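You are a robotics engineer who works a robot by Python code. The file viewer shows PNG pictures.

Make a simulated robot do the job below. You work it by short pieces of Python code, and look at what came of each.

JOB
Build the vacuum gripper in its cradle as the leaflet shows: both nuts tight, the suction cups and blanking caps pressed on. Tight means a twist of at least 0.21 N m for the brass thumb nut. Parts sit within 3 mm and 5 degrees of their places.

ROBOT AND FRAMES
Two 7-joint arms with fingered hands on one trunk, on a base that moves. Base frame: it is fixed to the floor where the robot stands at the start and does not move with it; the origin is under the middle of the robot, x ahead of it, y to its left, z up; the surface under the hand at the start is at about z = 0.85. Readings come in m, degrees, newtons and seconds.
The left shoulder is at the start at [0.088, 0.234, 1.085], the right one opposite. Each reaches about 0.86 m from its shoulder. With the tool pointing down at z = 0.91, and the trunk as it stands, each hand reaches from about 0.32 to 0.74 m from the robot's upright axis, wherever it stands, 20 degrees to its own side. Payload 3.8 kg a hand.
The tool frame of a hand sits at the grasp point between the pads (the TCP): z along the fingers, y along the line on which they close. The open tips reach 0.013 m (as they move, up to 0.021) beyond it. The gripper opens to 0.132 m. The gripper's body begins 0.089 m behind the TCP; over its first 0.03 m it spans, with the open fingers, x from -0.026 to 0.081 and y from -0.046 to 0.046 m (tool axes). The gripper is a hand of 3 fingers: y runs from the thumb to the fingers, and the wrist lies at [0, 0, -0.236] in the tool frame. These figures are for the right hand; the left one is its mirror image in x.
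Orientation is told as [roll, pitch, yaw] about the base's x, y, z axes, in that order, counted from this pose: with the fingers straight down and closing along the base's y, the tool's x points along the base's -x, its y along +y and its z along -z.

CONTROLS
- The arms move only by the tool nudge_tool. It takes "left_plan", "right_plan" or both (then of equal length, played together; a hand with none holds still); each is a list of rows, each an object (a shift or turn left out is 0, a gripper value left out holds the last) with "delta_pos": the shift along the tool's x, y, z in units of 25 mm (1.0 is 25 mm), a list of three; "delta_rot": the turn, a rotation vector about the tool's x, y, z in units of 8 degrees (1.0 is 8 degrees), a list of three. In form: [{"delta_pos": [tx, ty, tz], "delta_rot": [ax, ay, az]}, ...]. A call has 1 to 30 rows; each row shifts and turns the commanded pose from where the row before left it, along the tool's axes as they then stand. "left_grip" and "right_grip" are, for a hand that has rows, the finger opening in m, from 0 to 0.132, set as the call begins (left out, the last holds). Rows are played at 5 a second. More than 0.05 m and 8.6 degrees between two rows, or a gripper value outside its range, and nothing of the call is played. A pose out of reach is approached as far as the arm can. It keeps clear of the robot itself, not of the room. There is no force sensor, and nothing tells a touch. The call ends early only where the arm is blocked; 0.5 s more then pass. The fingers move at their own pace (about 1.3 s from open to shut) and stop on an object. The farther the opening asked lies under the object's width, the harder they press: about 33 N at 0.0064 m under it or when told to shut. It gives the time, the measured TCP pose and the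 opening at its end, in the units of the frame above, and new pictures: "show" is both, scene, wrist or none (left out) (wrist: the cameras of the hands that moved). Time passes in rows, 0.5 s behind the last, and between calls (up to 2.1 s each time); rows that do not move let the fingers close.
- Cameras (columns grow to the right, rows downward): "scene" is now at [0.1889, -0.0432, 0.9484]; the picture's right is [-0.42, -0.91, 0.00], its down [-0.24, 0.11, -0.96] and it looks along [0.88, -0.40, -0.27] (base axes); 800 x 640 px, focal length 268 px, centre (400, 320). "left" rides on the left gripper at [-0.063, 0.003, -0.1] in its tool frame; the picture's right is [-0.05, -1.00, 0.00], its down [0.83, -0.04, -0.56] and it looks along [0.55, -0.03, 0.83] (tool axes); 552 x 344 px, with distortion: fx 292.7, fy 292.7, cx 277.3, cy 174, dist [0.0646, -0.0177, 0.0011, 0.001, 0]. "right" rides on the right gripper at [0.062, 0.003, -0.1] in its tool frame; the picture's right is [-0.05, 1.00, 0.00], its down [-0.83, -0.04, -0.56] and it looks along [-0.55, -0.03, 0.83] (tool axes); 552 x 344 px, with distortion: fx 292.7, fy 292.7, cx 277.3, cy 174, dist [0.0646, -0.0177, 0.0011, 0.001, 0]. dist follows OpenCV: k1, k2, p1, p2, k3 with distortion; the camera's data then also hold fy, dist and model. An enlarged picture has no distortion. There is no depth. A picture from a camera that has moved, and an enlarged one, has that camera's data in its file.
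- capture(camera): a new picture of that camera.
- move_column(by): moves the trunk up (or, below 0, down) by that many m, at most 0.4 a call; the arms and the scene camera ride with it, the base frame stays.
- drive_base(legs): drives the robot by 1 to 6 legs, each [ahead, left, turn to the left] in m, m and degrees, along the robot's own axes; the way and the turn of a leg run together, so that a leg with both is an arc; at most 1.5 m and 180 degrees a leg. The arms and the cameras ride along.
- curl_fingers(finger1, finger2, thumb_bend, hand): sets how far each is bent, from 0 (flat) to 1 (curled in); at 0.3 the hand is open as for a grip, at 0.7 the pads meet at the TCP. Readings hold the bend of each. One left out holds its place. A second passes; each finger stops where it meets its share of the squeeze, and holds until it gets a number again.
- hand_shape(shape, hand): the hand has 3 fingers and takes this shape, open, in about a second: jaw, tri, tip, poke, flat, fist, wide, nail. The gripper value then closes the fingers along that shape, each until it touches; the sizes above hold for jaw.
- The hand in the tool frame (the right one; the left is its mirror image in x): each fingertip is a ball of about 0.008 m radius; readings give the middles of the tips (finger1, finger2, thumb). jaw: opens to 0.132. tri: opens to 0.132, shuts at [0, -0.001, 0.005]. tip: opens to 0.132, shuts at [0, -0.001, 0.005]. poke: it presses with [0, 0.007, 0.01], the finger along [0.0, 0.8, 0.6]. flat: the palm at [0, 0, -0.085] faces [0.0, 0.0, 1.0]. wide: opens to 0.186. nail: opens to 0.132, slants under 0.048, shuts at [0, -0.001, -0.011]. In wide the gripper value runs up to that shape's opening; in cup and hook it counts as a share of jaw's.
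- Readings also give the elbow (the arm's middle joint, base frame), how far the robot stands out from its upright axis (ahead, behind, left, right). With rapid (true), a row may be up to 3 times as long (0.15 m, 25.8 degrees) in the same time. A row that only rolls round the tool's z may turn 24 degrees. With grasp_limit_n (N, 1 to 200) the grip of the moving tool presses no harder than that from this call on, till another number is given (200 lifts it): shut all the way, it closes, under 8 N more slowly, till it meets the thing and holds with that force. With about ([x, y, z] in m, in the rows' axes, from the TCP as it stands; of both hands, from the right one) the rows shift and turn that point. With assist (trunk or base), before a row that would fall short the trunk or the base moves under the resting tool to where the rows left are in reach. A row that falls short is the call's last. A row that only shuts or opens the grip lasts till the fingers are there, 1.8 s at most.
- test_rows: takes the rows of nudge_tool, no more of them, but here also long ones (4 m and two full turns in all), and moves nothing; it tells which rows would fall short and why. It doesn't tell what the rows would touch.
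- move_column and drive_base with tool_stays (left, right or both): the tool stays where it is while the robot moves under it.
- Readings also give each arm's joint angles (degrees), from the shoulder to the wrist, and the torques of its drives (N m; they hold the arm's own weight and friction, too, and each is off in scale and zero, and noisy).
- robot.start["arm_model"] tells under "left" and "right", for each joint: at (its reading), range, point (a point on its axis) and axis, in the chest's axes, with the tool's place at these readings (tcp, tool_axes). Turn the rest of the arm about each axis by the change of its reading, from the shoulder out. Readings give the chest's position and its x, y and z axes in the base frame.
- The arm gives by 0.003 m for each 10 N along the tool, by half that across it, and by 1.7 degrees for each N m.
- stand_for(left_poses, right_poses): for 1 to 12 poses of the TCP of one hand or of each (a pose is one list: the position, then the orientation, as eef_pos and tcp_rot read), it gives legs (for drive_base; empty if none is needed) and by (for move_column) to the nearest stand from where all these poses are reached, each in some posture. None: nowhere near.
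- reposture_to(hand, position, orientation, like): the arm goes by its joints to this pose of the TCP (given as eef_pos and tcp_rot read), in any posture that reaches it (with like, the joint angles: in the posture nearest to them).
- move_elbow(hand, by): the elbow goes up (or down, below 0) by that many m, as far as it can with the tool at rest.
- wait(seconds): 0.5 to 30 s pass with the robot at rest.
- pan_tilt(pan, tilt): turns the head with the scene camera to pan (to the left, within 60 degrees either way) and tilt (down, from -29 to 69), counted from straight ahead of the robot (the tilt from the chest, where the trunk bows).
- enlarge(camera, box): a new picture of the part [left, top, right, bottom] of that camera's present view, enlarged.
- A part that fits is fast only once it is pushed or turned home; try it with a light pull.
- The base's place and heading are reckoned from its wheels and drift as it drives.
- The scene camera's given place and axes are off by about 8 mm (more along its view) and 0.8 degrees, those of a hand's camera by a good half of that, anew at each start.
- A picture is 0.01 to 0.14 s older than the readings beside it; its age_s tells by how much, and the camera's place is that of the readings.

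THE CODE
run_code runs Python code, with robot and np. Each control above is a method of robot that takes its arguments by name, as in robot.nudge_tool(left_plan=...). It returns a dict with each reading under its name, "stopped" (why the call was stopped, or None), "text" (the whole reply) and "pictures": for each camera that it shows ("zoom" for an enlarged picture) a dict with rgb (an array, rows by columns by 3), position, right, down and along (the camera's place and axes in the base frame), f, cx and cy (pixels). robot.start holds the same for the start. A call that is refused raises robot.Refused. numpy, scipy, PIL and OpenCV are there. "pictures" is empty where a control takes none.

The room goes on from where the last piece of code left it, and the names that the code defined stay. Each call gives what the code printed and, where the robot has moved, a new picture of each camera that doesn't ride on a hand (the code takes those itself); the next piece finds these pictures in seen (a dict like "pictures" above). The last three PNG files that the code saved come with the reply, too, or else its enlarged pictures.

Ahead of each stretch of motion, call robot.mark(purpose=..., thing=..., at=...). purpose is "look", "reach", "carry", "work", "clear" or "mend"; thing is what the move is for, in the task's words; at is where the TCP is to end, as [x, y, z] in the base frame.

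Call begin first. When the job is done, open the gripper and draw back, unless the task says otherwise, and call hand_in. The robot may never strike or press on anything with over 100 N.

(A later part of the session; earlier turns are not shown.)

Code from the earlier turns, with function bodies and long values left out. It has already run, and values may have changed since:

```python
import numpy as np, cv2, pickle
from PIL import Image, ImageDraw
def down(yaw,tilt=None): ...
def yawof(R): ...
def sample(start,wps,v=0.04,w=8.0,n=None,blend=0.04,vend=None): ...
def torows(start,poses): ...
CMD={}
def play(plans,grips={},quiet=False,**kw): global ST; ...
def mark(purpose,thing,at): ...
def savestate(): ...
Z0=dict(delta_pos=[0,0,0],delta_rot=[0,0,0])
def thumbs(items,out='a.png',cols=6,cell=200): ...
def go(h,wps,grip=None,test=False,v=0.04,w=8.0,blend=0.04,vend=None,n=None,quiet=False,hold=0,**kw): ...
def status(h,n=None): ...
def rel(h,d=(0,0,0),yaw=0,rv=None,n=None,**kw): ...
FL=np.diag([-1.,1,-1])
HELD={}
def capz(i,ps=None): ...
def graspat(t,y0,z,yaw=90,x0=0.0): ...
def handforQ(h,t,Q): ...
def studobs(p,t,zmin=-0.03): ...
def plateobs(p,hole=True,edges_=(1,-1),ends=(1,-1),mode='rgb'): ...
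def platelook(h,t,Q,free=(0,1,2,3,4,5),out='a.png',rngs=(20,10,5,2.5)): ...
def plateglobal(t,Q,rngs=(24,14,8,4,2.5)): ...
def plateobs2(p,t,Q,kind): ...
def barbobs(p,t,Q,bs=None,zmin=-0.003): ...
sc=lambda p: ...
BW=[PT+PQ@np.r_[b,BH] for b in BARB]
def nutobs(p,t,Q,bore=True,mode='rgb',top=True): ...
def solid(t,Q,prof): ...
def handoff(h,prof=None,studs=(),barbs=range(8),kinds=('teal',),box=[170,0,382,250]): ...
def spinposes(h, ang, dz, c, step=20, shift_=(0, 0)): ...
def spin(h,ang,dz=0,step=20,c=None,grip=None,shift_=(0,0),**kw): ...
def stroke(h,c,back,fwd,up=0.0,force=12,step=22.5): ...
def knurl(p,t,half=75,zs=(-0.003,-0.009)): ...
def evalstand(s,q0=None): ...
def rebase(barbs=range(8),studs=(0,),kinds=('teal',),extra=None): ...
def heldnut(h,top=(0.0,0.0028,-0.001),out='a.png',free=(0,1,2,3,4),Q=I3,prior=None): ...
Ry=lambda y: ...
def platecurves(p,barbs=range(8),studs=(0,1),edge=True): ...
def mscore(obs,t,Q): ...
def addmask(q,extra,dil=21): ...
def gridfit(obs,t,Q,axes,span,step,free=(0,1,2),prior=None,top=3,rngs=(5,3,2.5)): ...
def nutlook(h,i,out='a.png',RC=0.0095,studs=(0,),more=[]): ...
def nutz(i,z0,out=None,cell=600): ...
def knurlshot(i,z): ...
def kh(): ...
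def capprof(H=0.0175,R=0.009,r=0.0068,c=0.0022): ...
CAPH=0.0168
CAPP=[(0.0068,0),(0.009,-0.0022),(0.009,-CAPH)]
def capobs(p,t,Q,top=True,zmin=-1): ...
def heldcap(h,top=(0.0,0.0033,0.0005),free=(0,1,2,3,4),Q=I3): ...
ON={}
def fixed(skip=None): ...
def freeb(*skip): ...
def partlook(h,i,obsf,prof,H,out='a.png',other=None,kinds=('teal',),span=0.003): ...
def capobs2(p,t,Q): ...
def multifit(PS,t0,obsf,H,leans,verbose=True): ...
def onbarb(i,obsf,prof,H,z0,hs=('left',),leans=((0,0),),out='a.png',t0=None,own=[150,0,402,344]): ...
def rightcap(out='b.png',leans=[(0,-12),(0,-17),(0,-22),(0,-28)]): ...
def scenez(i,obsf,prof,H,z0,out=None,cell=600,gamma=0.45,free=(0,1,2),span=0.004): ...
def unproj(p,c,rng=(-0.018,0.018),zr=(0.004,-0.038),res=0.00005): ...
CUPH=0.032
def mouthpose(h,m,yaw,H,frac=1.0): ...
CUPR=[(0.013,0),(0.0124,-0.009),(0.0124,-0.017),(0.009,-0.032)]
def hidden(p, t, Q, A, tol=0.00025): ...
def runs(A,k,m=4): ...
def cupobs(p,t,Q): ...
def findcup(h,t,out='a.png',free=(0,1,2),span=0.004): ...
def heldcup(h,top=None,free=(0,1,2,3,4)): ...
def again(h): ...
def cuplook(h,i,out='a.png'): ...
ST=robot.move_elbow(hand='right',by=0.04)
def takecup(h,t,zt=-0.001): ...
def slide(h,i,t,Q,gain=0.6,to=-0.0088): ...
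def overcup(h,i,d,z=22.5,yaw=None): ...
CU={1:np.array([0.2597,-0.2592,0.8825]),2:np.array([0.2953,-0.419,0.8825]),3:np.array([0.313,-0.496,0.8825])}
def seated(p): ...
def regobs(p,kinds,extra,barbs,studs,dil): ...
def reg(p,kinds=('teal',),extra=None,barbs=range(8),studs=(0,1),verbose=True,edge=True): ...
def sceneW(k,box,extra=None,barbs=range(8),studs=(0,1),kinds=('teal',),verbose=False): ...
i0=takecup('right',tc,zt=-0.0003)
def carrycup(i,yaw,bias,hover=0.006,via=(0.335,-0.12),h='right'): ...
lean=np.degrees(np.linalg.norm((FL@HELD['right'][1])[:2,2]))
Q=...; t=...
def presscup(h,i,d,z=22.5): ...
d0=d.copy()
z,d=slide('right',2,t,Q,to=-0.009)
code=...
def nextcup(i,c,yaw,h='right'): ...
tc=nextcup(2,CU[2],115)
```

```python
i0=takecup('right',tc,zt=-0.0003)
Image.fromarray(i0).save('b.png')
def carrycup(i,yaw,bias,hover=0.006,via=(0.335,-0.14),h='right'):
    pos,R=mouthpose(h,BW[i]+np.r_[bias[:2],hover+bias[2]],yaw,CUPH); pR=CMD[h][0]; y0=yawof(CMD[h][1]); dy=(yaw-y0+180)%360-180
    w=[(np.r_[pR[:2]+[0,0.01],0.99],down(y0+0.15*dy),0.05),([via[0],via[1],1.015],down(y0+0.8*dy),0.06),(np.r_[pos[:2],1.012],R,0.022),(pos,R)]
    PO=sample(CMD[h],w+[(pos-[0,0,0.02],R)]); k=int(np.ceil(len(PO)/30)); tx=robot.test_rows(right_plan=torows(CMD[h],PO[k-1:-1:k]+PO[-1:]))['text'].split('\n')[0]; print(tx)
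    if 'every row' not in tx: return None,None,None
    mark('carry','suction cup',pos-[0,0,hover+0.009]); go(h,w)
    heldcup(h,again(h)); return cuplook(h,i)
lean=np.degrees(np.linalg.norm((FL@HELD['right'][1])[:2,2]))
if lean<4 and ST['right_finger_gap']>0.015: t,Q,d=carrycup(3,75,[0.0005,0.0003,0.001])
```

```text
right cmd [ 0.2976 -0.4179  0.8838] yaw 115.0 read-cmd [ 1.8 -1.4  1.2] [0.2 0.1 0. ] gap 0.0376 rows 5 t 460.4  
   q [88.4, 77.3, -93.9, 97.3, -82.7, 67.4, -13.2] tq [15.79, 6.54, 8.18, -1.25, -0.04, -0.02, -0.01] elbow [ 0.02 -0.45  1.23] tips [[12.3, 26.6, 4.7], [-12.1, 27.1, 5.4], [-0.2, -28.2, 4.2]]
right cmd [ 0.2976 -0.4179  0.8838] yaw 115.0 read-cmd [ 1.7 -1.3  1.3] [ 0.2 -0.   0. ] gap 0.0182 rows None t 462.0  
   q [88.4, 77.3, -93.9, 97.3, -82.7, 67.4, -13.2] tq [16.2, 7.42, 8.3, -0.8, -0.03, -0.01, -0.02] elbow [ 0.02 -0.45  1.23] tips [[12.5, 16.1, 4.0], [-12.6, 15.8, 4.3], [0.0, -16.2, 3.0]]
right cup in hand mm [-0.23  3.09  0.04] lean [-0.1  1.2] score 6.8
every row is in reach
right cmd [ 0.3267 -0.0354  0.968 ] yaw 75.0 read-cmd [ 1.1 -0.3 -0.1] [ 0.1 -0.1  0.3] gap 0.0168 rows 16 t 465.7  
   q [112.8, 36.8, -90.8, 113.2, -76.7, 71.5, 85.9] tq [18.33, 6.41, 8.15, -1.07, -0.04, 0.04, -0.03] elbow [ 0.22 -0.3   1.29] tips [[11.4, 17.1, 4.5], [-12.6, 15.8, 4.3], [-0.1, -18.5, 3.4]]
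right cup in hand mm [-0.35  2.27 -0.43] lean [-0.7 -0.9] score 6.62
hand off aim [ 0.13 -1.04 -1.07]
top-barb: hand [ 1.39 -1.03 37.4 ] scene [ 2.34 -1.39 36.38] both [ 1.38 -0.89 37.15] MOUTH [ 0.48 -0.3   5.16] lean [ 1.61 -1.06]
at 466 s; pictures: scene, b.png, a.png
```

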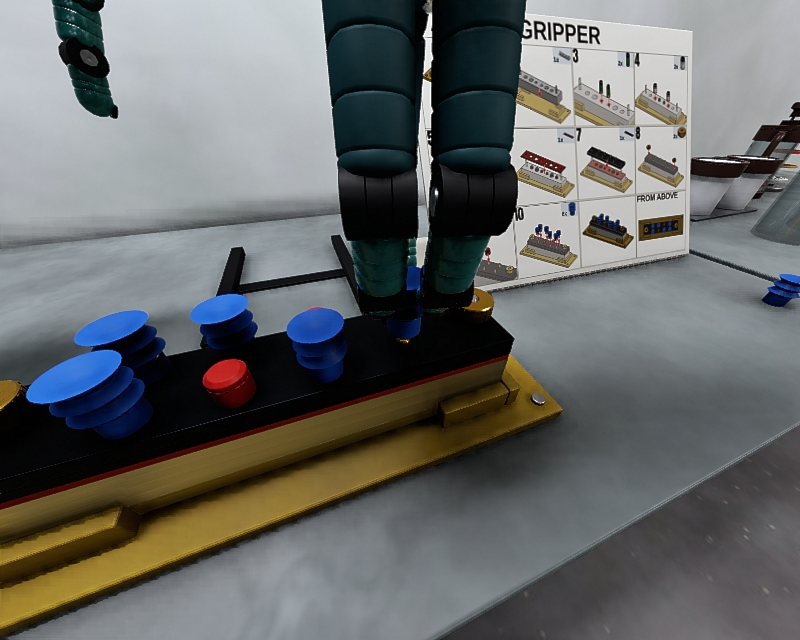

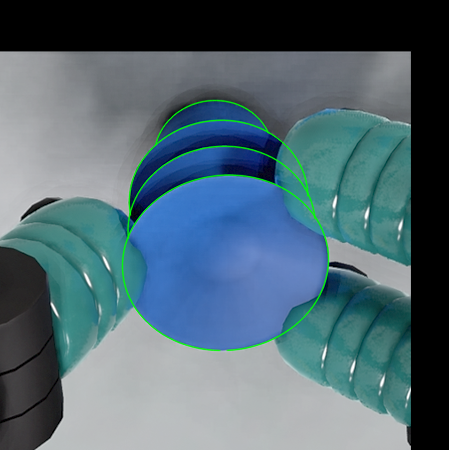

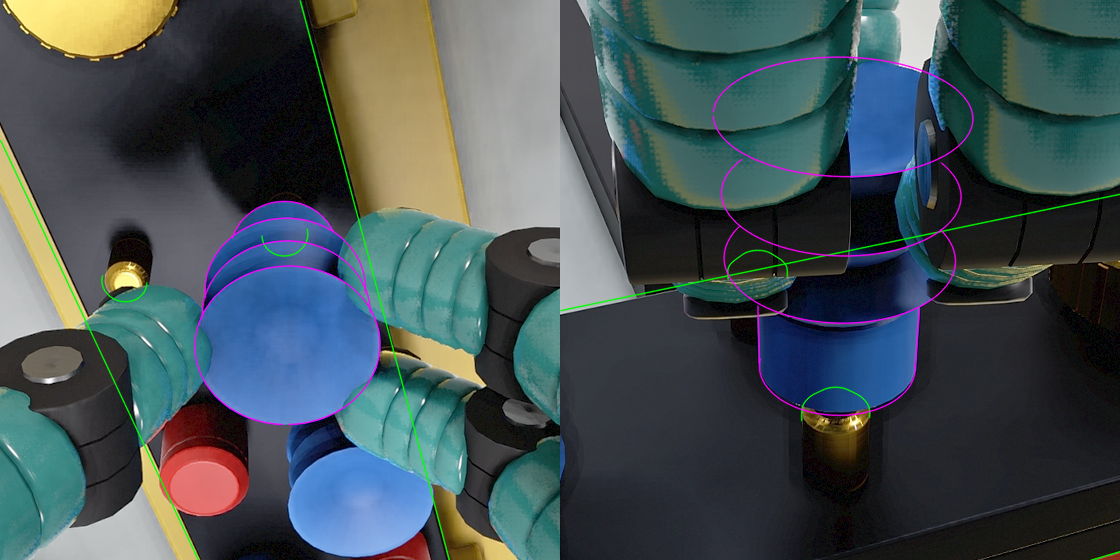

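```python
import glob,re,os
fs=sorted(glob.glob('lib*.py')+glob.glob('/tmp/lib*.py'),key=os.path.getmtime)
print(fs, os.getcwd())
def src(name):
    out=None
    for f in fs:
        s=open(f).read()
        for m in re.finditer(r'^def '+name+r'\(.*?(?=^\S|\Z)',s,flags=re.S|re.M):
            out=(f,m.group(0))
    return out
for n in ['slide','presscup','nextcup','takecup','cuplook','heldcup','findcup','scenez']:
    r=src(n)
    print(n, r[0] if r else None); 
    if r: print(r[1])
```

```text
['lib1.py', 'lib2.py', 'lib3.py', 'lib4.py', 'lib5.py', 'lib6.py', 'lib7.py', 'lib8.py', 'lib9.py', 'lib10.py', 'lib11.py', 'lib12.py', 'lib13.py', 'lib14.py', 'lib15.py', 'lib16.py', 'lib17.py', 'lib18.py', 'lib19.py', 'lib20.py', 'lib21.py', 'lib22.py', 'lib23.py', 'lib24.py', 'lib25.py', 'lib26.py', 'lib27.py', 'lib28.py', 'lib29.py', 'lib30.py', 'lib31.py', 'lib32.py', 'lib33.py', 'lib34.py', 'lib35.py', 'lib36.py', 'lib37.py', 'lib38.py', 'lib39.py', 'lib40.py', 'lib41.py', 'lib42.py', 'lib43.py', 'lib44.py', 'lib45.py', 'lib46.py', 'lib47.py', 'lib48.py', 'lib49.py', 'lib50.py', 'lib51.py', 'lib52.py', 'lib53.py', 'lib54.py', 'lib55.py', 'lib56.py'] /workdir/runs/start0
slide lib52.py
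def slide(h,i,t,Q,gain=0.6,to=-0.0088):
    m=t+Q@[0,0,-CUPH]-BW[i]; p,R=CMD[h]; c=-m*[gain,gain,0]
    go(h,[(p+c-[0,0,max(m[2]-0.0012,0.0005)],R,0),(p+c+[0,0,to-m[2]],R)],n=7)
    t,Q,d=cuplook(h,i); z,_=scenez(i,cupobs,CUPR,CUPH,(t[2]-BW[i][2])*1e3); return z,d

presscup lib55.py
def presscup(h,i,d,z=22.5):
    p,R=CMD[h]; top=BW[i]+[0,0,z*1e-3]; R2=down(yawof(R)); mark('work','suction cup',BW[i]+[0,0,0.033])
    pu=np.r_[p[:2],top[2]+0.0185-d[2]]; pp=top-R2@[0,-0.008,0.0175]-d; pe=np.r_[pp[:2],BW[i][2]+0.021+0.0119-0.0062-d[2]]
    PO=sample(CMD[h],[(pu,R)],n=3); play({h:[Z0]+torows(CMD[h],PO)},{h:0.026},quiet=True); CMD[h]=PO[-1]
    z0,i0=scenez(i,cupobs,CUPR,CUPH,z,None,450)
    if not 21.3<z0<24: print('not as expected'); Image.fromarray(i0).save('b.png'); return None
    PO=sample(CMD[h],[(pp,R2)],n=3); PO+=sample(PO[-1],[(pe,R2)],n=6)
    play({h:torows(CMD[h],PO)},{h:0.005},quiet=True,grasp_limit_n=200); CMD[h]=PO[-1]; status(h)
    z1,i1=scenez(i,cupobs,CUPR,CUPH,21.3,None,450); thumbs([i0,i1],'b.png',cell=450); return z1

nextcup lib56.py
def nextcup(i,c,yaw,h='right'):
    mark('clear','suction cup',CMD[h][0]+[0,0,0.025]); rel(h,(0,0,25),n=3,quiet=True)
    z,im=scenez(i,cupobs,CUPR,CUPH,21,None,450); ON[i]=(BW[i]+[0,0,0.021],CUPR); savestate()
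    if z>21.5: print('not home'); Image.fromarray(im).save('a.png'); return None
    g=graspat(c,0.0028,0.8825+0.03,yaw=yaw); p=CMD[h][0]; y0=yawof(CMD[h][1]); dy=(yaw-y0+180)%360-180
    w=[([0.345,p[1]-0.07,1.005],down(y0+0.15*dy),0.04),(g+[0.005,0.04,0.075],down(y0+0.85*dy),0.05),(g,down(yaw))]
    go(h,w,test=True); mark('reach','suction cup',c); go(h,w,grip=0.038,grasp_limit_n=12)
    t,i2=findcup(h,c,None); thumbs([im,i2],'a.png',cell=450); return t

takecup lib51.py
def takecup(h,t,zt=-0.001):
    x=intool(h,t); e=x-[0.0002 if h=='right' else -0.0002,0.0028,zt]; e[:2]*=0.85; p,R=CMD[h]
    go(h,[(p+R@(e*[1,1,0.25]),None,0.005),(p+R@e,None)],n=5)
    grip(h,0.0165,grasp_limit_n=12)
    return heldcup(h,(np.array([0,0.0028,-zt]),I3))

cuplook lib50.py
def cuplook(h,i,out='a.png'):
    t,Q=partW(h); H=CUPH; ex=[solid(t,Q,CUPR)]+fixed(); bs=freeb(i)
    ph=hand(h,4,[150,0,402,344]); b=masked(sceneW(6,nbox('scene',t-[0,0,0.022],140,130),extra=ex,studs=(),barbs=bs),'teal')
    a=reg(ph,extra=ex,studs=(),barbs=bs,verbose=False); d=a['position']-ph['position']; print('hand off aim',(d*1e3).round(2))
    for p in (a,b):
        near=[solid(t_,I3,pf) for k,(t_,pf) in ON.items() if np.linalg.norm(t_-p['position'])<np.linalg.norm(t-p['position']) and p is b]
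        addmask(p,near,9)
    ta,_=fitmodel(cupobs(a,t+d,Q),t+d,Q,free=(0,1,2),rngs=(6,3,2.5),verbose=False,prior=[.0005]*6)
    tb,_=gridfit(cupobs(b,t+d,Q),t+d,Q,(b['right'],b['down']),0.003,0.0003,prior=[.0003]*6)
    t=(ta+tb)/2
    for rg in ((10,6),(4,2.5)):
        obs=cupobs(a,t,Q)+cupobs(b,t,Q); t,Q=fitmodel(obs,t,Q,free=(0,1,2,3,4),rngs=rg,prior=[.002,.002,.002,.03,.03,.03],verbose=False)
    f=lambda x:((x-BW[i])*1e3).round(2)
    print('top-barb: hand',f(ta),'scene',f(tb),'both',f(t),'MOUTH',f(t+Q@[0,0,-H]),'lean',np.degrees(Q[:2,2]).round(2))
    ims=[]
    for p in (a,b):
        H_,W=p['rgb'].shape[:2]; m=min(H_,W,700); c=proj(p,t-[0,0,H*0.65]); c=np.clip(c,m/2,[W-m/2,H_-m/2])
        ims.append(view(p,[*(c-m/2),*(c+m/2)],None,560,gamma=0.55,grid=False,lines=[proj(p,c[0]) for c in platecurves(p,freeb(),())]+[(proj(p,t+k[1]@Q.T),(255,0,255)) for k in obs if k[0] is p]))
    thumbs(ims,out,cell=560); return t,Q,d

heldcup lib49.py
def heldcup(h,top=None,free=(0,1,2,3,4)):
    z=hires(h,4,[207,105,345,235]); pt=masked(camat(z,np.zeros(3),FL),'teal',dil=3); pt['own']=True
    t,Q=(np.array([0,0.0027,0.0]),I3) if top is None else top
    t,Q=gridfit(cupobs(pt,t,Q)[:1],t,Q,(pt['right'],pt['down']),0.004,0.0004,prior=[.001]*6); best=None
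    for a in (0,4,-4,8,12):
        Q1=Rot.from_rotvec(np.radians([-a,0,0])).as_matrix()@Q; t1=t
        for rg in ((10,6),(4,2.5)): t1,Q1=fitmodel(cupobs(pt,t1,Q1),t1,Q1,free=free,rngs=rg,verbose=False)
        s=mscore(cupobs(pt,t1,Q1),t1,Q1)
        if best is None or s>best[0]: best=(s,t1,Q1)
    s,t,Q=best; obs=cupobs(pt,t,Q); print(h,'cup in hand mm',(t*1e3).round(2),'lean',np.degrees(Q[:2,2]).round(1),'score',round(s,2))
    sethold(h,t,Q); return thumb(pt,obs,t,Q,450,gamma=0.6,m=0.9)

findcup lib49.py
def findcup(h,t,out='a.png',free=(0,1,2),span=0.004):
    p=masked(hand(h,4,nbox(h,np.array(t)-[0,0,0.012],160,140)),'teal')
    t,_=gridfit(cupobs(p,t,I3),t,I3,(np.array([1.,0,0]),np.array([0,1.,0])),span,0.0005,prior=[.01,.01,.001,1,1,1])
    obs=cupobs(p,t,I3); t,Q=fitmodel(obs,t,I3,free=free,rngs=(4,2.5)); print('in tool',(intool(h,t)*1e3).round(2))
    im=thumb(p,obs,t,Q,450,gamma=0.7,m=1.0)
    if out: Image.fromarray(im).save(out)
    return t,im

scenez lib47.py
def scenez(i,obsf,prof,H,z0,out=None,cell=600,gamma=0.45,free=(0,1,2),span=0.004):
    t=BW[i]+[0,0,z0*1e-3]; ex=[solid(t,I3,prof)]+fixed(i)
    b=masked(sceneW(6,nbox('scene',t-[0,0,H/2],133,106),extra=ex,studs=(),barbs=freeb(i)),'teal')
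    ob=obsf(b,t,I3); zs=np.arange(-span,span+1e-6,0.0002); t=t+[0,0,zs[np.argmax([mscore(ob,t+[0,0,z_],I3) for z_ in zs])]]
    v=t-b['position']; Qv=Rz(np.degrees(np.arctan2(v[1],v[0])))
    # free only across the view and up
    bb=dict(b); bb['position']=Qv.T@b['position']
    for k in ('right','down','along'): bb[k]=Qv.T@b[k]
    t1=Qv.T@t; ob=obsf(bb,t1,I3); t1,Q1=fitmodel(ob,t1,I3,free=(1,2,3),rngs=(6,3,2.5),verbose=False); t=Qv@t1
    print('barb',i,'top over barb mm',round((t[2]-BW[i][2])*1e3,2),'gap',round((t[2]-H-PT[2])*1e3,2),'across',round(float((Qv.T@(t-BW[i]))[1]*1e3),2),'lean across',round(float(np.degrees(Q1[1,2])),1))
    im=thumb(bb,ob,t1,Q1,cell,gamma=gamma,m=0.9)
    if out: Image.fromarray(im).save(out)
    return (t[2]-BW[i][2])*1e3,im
at 466 s; pictures: none, as the robot has not moved
```

```python
d0=d.copy(); z,d=slide('right',3,t,Q,to=-0.009); print(z,d)
```

```text
right cmd [ 0.3264 -0.0352  0.9538] yaw 75.0 read-cmd [-0.1 -1.1  2.8] [ 0.1 -0.3  0.2] gap 0.0153 rows 7 t 467.6  
   q [111.7, 36.3, -91.6, 113.4, -78.3, 70.6, 86.5] tq [15.05, 4.4, 6.27, -1.4, -0.16, 0.0, -0.13] elbow [ 0.22 -0.3   1.29] tips [[12.6, 14.8, 5.9], [-12.5, 14.7, 5.1], [0.0, -14.6, 3.9]]
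hand off aim [-0.6  -1.57  1.71]
top-barb: hand [-0.34 -1.31 23.78] scene [-0.35 -0.15 22.71] both [-0.56 -0.08 21.52] MOUTH [ -0.39   0.05 -10.48] lean [-0.29 -0.24]
barb 3 top over barb mm 20.95 gap 0.05 across -0.0 lean across 0.0
20.951304794105674 [-0.0006 -0.0016  0.0017]
at 468 s; pictures: scene, a.png
```

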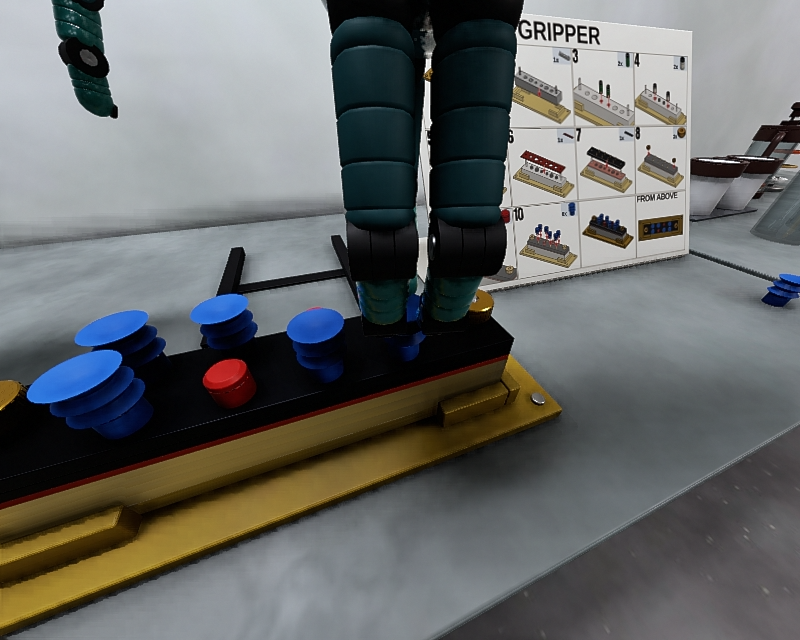

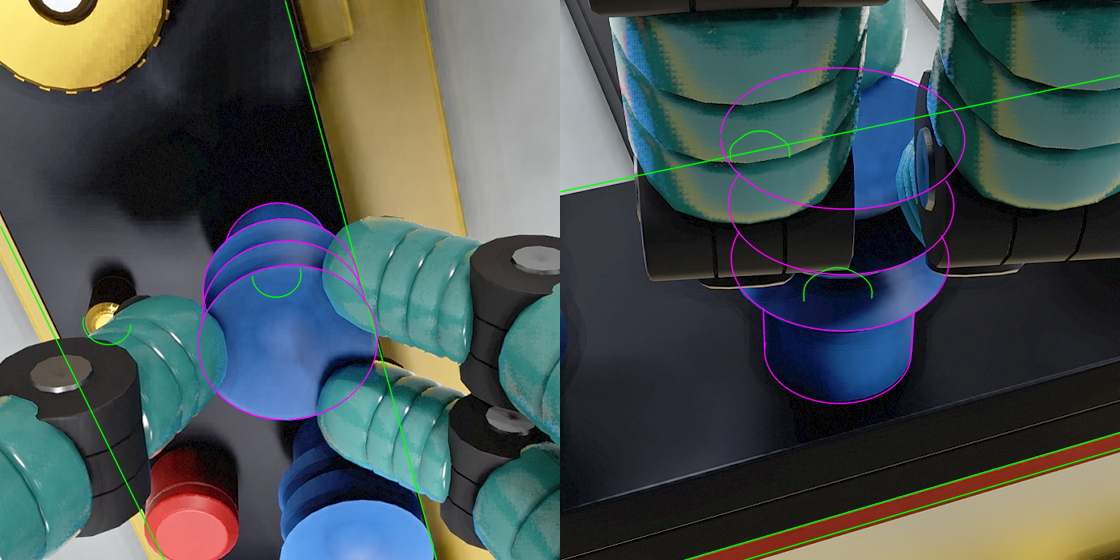

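```python
z1=presscup('right',3,np.r_[d0[:2]*0.8,-0.001],z=22.0); print(z1); status('right')
```

```text
barb 3 top over barb mm 20.92 gap 0.02 across -0.01 lean across 0.3
not as expected
None
right cmd [ 0.3264 -0.0352  0.9706] yaw 75.0 read-cmd [ 1.1 -1.1  0.6] [ 0.1 -0.2  0.4] gap 0.027 rows None t 469.4  
   q [112.9, 37.0, -90.3, 113.3, -76.5, 71.9, 86.0] tq [17.79, 6.15, 8.05, -1.38, 0.0, 0.05, -0.05] elbow [ 0.22 -0.3   1.29] tips [[11.9, 21.3, 4.1], [-11.4, 20.9, 4.6], [0.5, -21.2, 3.9]]
at 469 s; pictures: scene, b.png
```

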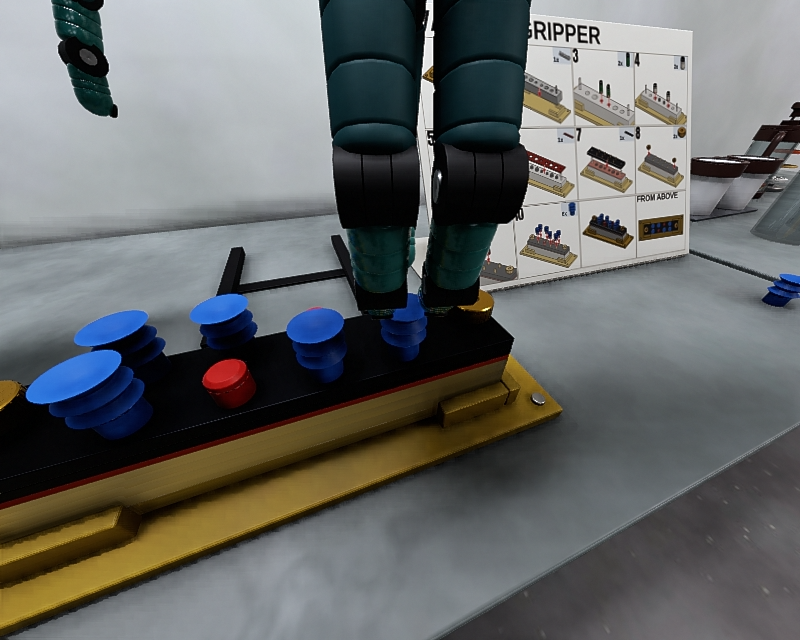

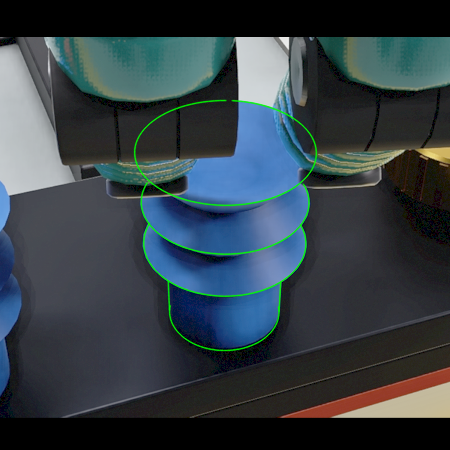

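```python
ON[3]=(BW[3]+[0,0,0.021],CUPR); savestate()
c=np.array([0.3141,-0.4976,0.8825]); h='right'
def wayto(yaw):
    g=graspat(c,0.0028,0.8825+0.03,yaw=yaw); p=CMD[h][0]; y0=yawof(CMD[h][1]); dy=(yaw-y0+180)%360-180
    return [(p+[0,-0.003,0.028],down(y0),0.02),([0.335,p[1]-0.08,1.005],down(y0+0.15*dy),0.04),(g+[0.005,0.04,0.075],down(y0+0.85*dy),0.05),(g,down(yaw))]
for yaw in (110,125,140):
    print(yaw); go(h,wayto(yaw),test=True)
print(src('go')[1])
```

```text
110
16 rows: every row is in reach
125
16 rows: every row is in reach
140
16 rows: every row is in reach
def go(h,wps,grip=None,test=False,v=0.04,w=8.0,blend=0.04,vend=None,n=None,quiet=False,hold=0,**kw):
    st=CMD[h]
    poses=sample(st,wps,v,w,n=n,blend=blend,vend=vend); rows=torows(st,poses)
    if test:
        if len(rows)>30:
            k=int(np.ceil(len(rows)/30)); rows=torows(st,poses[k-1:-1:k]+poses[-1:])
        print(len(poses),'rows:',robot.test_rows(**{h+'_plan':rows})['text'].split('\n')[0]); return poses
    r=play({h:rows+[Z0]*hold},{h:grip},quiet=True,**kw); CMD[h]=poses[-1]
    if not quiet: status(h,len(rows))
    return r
at 469 s; pictures: scene
```

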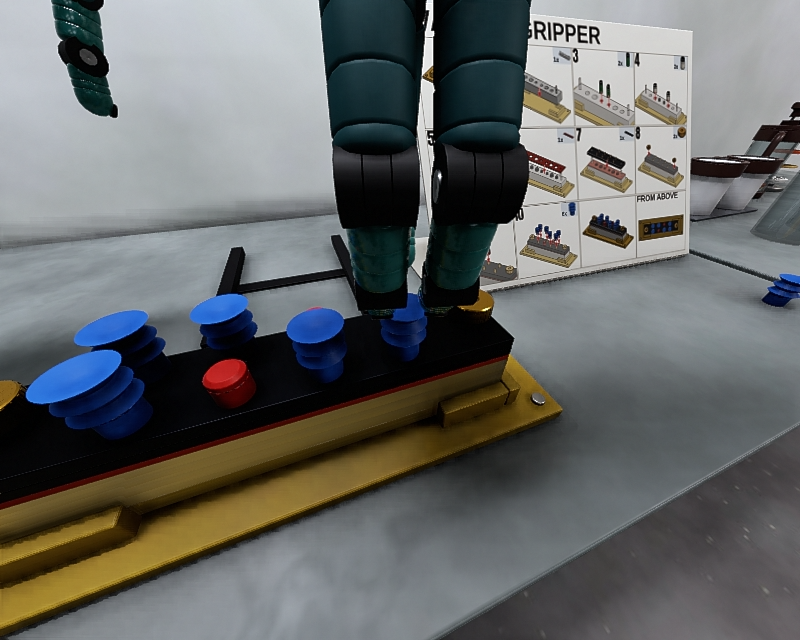

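```python
mark('reach','suction cup',c); go(h,wayto(125),grip=0.038,grasp_limit_n=12)
tc,i2=findcup(h,c,'a.png'); print(tc)
```

```text
right cmd [ 0.3164 -0.496   0.9125] yaw 125.0 read-cmd [ 1.2 -0.9 -2.3] [0.  0.1 0.2] gap 0.0385 rows 16 t 473.0  
   q [88.0, 74.9, -90.6, 78.7, -77.5, 73.2, -39.7] tq [17.41, 8.27, 7.61, -1.3, -0.13, -0.04, 0.04] elbow [ 0.04 -0.45  1.23] tips [[11.7, 27.0, 5.4], [-12.0, 26.8, 5.2], [-0.2, -28.0, 4.2]]
pose [ 0.3122 -0.4969  0.8855] rot [0. 0. 0.] res [-0.0, 0.1, 0.2, -1.2] inl 0.8
in tool [-1.66  3.93 27.02]
[ 0.3122 -0.4969  0.8855]
at 473 s; pictures: scene, a.png
```

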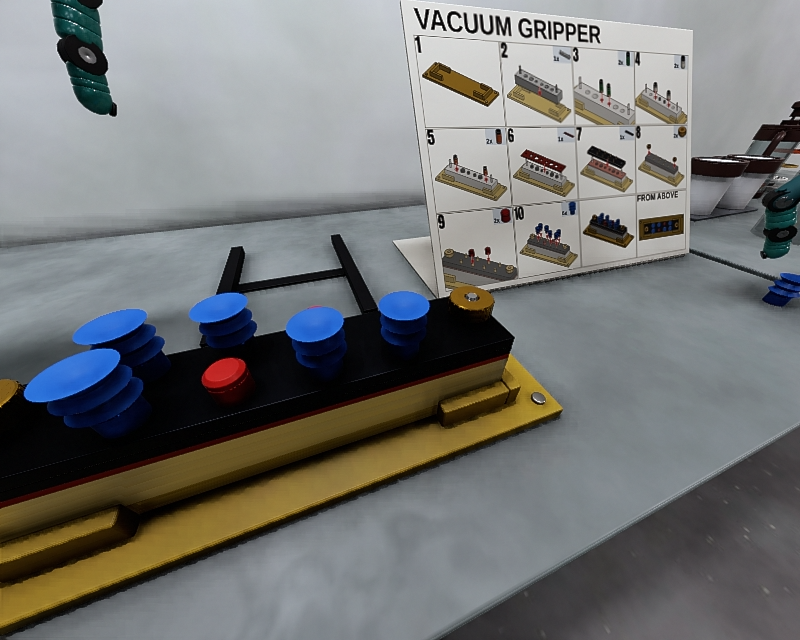

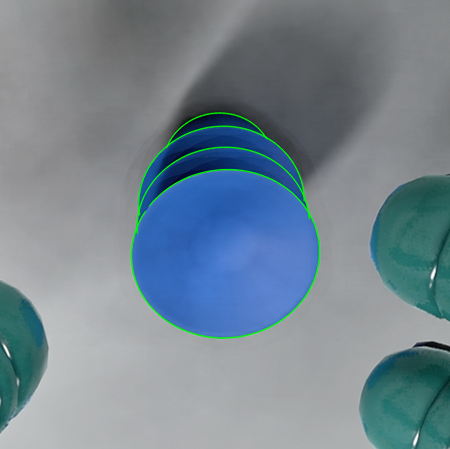

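```python
im=takecup('right',tc,zt=-0.0003); Image.fromarray(im).save('a.png')
```

```text
right cmd [ 0.3147 -0.4952  0.8852] yaw 125.0 read-cmd [ 1.2 -1.5 -1.3] [-0.   0.2  0.1] gap 0.0385 rows 5 t 474.5  
   q [85.4, 73.7, -91.0, 78.4, -78.5, 70.3, -39.3] tq [16.92, 7.87, 7.74, -0.77, -0.15, -0.06, -0.02] elbow [ 0.04 -0.45  1.22] tips [[11.7, 27.0, 5.4], [-12.0, 26.8, 5.2], [-0.2, -28.0, 4.2]]
right cmd [ 0.3147 -0.4952  0.8852] yaw 125.0 read-cmd [ 1.4 -1.9 -0.9] [-0.   0.2  0.1] gap 0.0205 rows None t 476.0  
   q [85.5, 73.7, -91.0, 78.3, -78.5, 70.4, -39.4] tq [17.53, 8.57, 8.02, -1.2, -0.04, 0.02, 0.0] elbow [ 0.04 -0.45  1.22] tips [[12.2, 17.5, 3.5], [-12.5, 16.0, 4.4], [0.6, -17.1, 2.6]]
right cup in hand mm [-0.22  2.78 -0.17] lean [-1.2  0.6] score 6.67
at 476 s; pictures: scene, a.png
```

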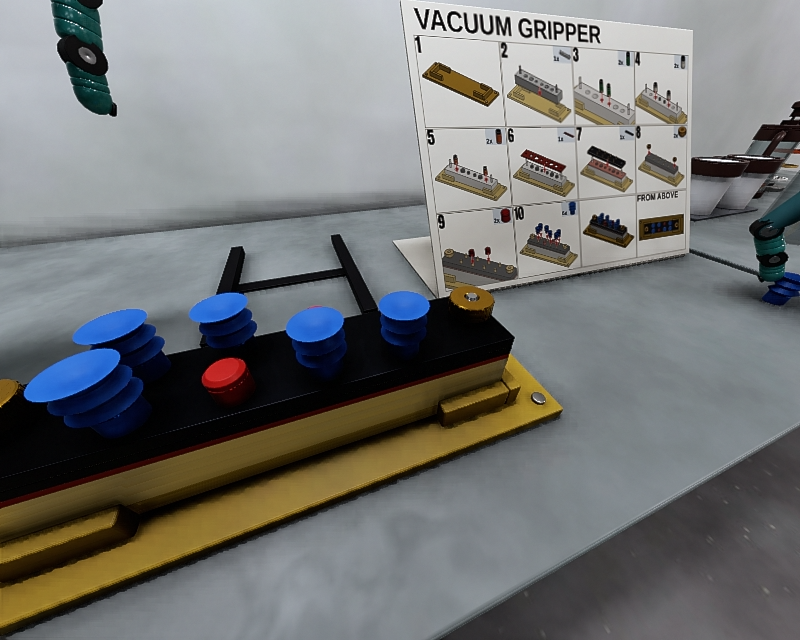

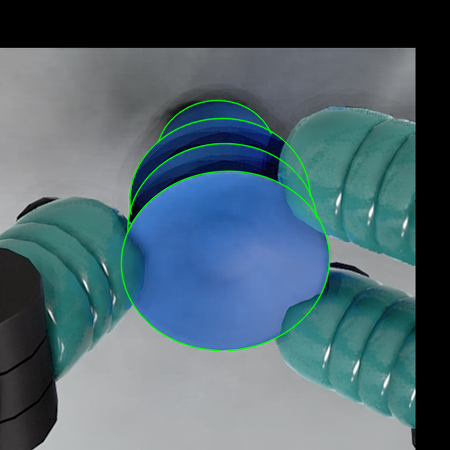

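```python
p=sceneW(1,None) if False else None
try:
    p=sceneW(1,[0,0,800,640])
except Exception as e:
    print('err',e)
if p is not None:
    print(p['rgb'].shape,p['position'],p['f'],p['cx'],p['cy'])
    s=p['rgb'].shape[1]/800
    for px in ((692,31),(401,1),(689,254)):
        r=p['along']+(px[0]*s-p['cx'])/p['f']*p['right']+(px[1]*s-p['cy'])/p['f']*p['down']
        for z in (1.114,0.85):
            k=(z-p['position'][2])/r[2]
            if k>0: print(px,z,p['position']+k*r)
print(src('mouthpose')[1])
```

```text
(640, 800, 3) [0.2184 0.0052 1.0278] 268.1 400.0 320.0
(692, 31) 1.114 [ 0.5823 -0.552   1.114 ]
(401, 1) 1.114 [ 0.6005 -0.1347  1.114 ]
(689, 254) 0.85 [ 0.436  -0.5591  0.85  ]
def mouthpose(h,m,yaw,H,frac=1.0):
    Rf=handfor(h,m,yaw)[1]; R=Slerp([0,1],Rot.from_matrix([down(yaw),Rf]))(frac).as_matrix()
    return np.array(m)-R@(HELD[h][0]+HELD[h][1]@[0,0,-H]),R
at 476 s; pictures: 3290_zoom.png, 3291_zoom.png, 3292_zoom.png
```

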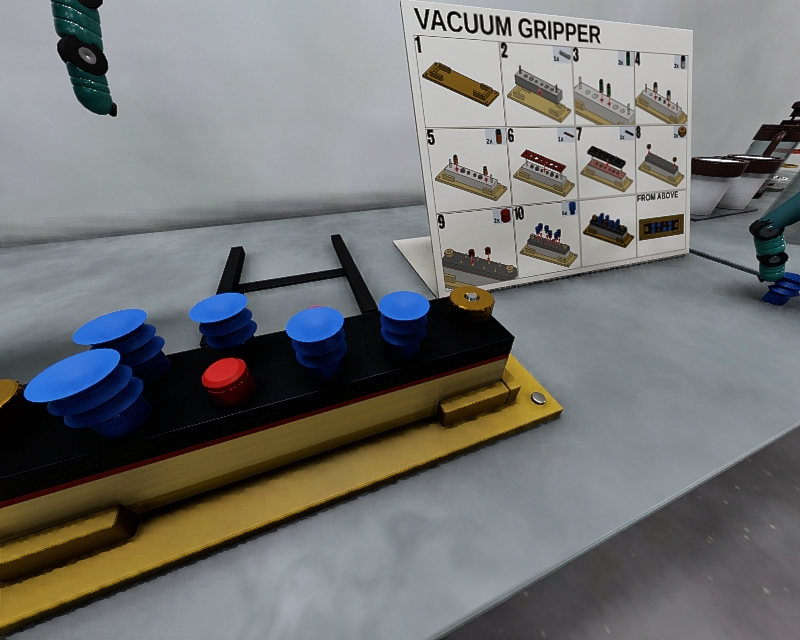

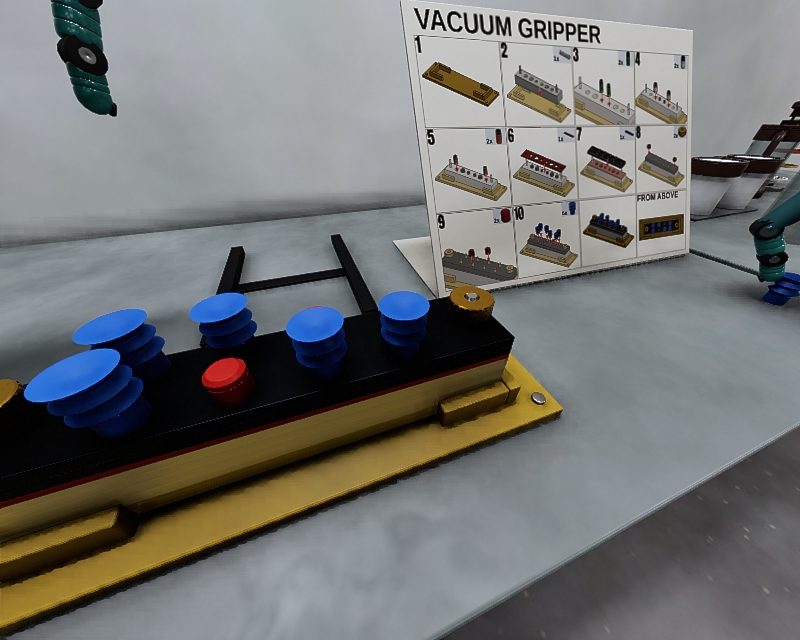

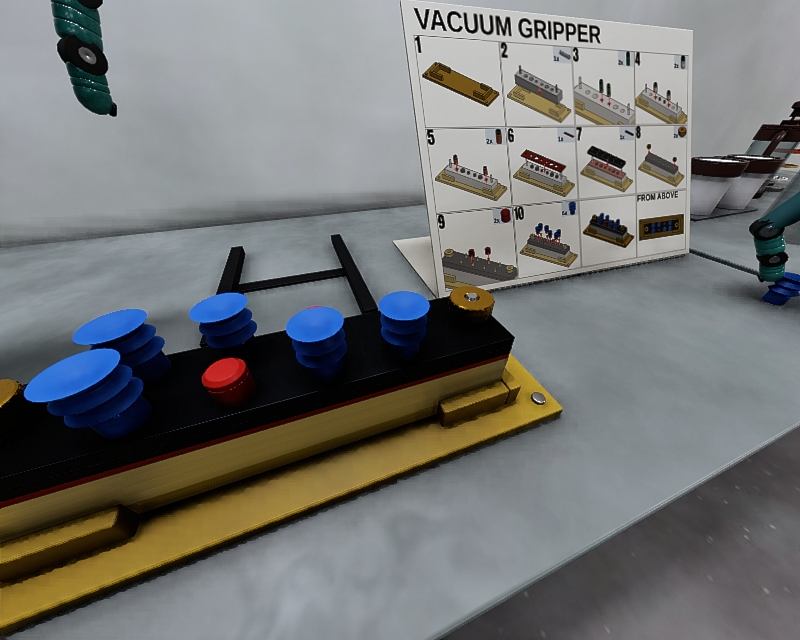

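```python
t,Q,d=carrycup(7,195,[0.0005,0.0003,0.001],hover=0.009)
```

```text
every row is in reach
right cmd [ 0.3527 -0.0322  0.9712] yaw -165.0 read-cmd [ 0.3 -0.9 -0.3] [-0.   0.1  0.1] gap 0.0187 rows 18 t 480.1  
   q [107.8, 34.6, -84.1, 109.0, -81.7, 78.2, -34.4] tq [18.24, 6.24, 8.93, -0.7, 0.01, -0.01, 0.03] elbow [ 0.22 -0.3   1.26] tips [[11.9, 16.0, 4.9], [-12.5, 16.0, 4.4], [0.6, -17.1, 2.6]]
right cup in hand mm [-0.57  2.76 -0.47] lean [-0.9  1. ] score 6.33
hand off aim [ 0.12 -0.22 -1.36]
top-barb: hand [ 0.96  0.2  40.41] scene [ 0.91  0.33 39.66] both [ 0.63  0.32 39.81] MOUTH [0.81 0.66 7.81] lean [-0.33 -0.6 ]
at 480 s; pictures: scene, a.png
```

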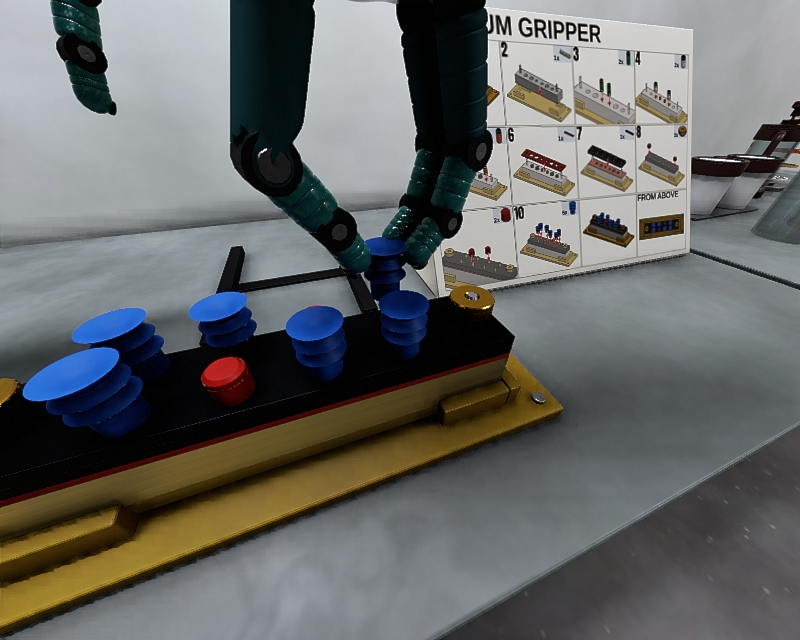

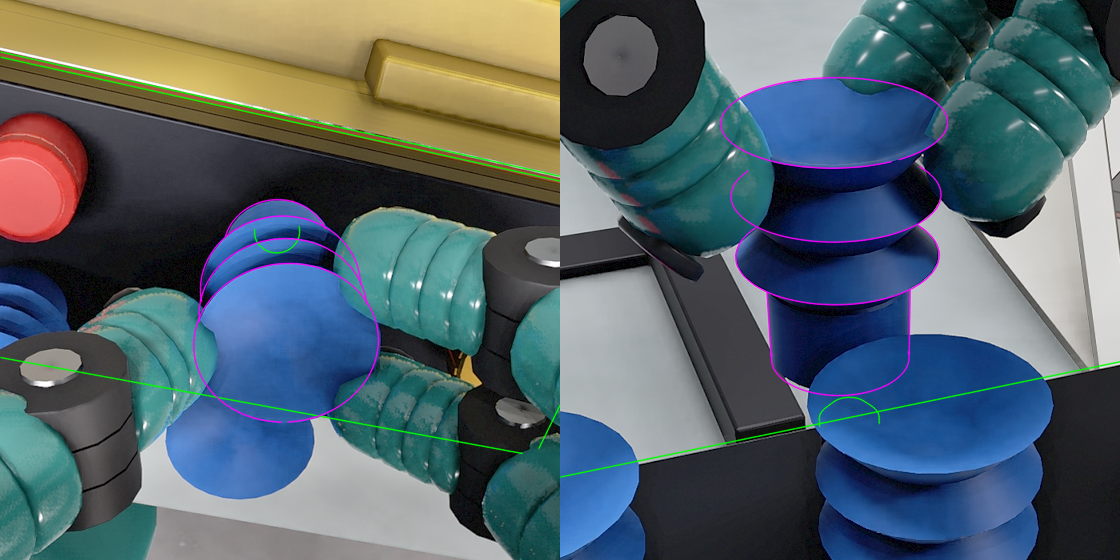

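```python
print(src('nutz')[1]); print(src('fixed')[1]); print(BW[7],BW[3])
p,R=CMD['right']
for tip in ([11.9,16.0,4.9],[-12.5,16.0,4.4],[0.6,-17.1,2.6]):
    w=p+R@(np.array(tip)*1e-3)-[0.0006,0.0004,0.0168]; print(w.round(4), 'to cup E axis mm',round(np.linalg.norm(w[:2]-BW[3][:2])*1e3,1))
for s in fixed(): 
    s=np.array(s); print(s.shape, s.reshape(-1,3).min(0).round(4), s.reshape(-1,3).max(0).round(4))
```

```text
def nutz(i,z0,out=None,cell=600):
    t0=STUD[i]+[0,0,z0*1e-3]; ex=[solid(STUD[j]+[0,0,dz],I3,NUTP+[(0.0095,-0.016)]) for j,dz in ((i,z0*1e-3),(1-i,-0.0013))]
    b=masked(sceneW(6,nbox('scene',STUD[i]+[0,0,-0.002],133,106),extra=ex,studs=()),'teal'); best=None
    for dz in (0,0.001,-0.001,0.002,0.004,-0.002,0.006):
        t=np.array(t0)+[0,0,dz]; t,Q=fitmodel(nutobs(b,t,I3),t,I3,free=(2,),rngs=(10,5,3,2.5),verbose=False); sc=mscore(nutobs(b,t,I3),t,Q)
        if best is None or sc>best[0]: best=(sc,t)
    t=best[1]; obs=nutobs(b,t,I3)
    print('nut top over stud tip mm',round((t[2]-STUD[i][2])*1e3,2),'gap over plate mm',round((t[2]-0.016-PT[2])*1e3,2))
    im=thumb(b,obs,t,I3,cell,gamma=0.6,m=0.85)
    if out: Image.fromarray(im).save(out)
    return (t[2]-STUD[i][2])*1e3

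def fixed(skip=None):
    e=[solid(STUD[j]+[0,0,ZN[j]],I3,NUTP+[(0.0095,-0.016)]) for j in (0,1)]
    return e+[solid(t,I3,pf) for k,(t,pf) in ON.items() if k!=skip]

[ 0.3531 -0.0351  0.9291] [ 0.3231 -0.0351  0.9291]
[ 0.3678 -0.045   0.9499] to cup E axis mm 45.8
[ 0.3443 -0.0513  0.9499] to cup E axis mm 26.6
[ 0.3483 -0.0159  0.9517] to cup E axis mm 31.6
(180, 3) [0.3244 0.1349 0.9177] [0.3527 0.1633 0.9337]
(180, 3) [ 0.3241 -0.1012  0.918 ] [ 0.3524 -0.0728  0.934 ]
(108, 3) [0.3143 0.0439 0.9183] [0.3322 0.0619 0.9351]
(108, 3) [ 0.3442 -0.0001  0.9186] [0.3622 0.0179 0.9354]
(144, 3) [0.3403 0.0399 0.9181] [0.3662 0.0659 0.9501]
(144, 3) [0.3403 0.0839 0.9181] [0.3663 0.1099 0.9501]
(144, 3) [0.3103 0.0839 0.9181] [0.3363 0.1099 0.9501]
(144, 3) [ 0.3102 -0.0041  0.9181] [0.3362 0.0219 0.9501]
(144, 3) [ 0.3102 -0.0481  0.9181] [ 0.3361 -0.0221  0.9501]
at 480 s; pictures: none, as the robot has not moved
```

```python
d0=d.copy(); z,d=slide('right',7,t,Q,to=-0.009); print(z,d)
```

```text
right cmd [ 0.3522 -0.0326  0.9544] yaw -165.0 read-cmd [ 0.7 -1.8  0.9] [0.2 0.1 0.2] gap 0.0153 rows 7 t 481.9  
   q [106.3, 34.3, -85.2, 109.4, -83.7, 77.0, -33.9] tq [17.38, 6.49, 7.86, -0.54, -0.1, 0.13, -0.05] elbow [ 0.23 -0.3   1.25] tips [[11.9, 13.8, 4.8], [-12.2, 14.5, 4.9], [-0.1, -14.8, 3.0]]
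hand off aim [-0.69 -0.71 -0.53]
top-barb: hand [-0.09 -0.77 23.52] scene [ 0.56 -0.88 22.12] both [-0.7  -1.31 22.58] MOUTH [-0.14  0.15 -9.38] lean [-1.   -2.61]
barb 7 top over barb mm 22.39 gap 1.49 across -1.4 lean across -3.2
22.387920840815646 [-0.0007 -0.0007 -0.0005]
at 482 s; pictures: scene, a.png
```

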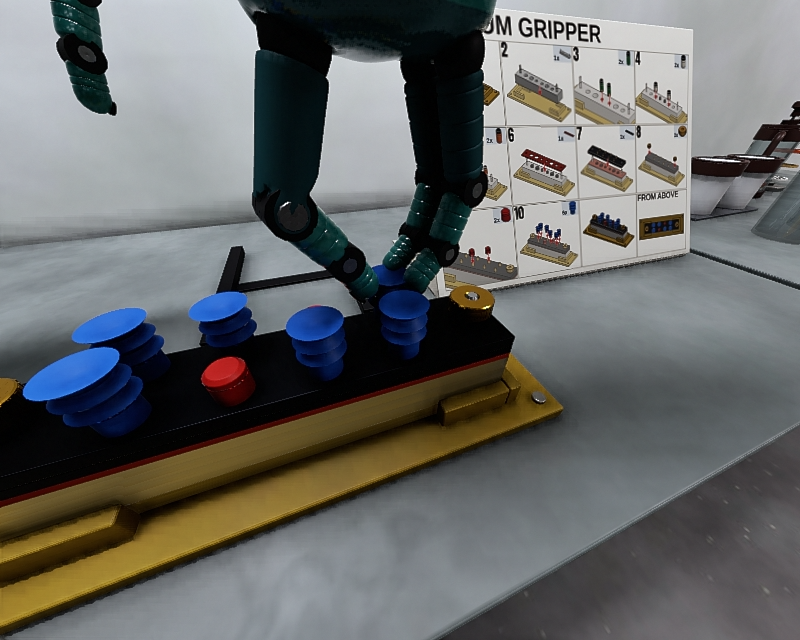

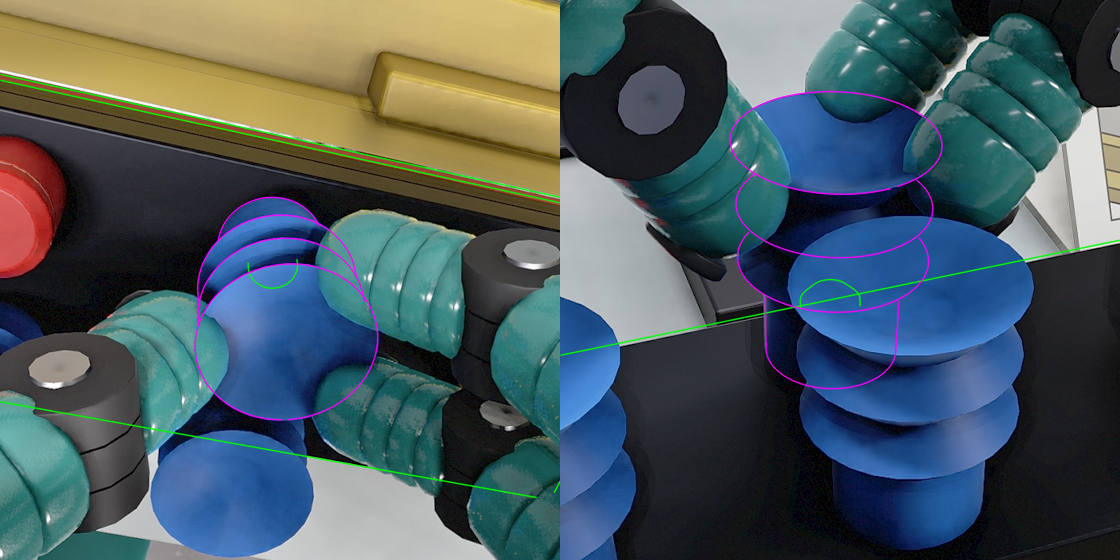

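```python
z1=presscup('right',7,np.r_[(d0[:2]+d[:2])*0.4,-0.001]); print(z1)
```

```text
barb 7 top over barb mm 22.16 gap 1.26 across -0.14 lean across -0.1
right cmd [ 0.3554 -0.0425  0.9568] yaw -165.0 read-cmd [ 0.5 -0.1  5.9] [ 0.8 -0.1  0.2] gap 0.0054 rows None t 486.1  
   q [106.0, 35.7, -84.9, 107.8, -81.4, 77.2, -37.3] tq [11.95, 3.58, 2.99, -0.39, -0.05, 0.22, -0.05] elbow [ 0.22 -0.31  1.26] tips [[11.5, 10.7, 4.0], [-11.1, 10.5, 4.7], [0.5, -8.8, 2.6]]
barb 7 top over barb mm 20.92 gap 0.02 across 0.1 lean across -0.1
20.922651379927437
at 486 s; pictures: scene, b.png
```

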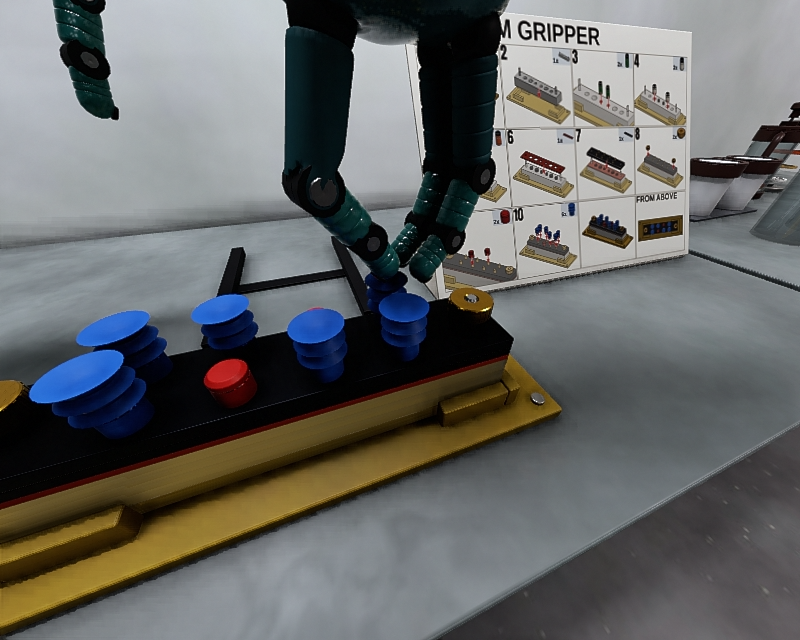

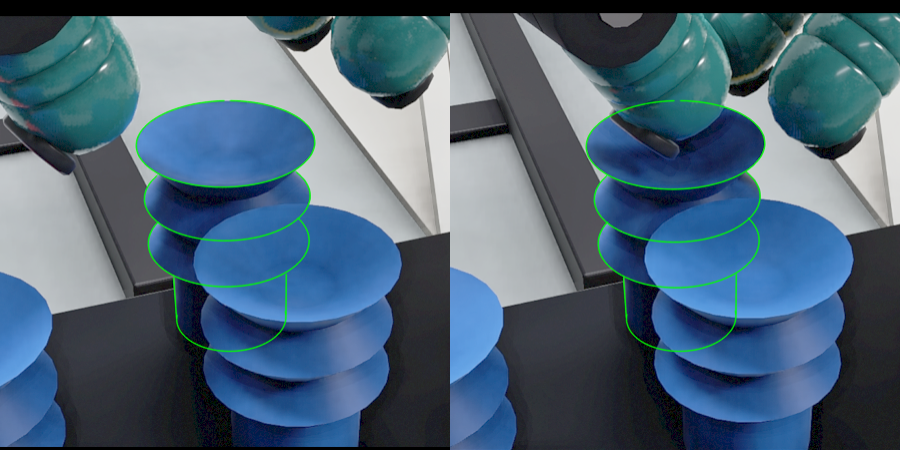

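```python
h='right'
mark('clear','suction cup',CMD[h][0]+[0,0,0.03]); rel(h,(0,0,30),n=3,quiet=True); status(h)
ON[7]=(BW[7]+[0,0,0.021],CUPR); savestate()
ims=[]
for i in (0,4,5,2,3,7):
    z,im=scenez(i,cupobs,CUPR,CUPH,21,None,350); ims.append(im)
thumbs(ims,'a.png',cell=350)
ims=[]
for i in (1,6):
    z,im=scenez(i,capobs2,CAPP,CAPH,6.2,None,350); ims.append(im)
thumbs(ims,'b.png',cell=350)
for i in (0,1): nutz(i,-1.3)
```

```text
right cmd [ 0.3554 -0.0425  0.9868] yaw -165.0 read-cmd [-0.5 -2.1 -0.2] [ 0.  -0.1  0.2] gap 0.0054 rows None t 487.1  
   q [108.1, 36.8, -83.1, 107.8, -78.8, 79.6, -37.8] tq [18.71, 5.54, 8.62, -1.22, 0.03, 0.04, -0.09] elbow [ 0.21 -0.3   1.27] tips [[11.5, 10.7, 4.0], [-11.1, 10.5, 4.7], [-0.3, -11.9, 4.4]]
barb 0 top over barb mm 20.92 gap 0.02 across -0.06 lean across 0.0
barb 4 top over barb mm 20.89 gap -0.01 across -0.04 lean across 0.1
barb 5 top over barb mm 20.9 gap 0.0 across -0.02 lean across 0.1
barb 2 top over barb mm 20.93 gap 0.03 across -0.03 lean across -0.1
barb 3 top over barb mm 20.96 gap 0.06 across -0.03 lean across -0.0
barb 7 top over barb mm 20.94 gap 0.04 across -0.01 lean across -0.1
barb 1 top over barb mm 6.19 gap 0.49 across -0.08 lean across -0.3
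barb 6 top over barb mm 6.03 gap 0.33 across -0.3 lean across -1.7
nut top over stud tip mm -3.01 gap over plate mm -1.71
nut top over stud tip mm -1.14 gap over plate mm 0.16
at 487 s; pictures: scene, b.png
```

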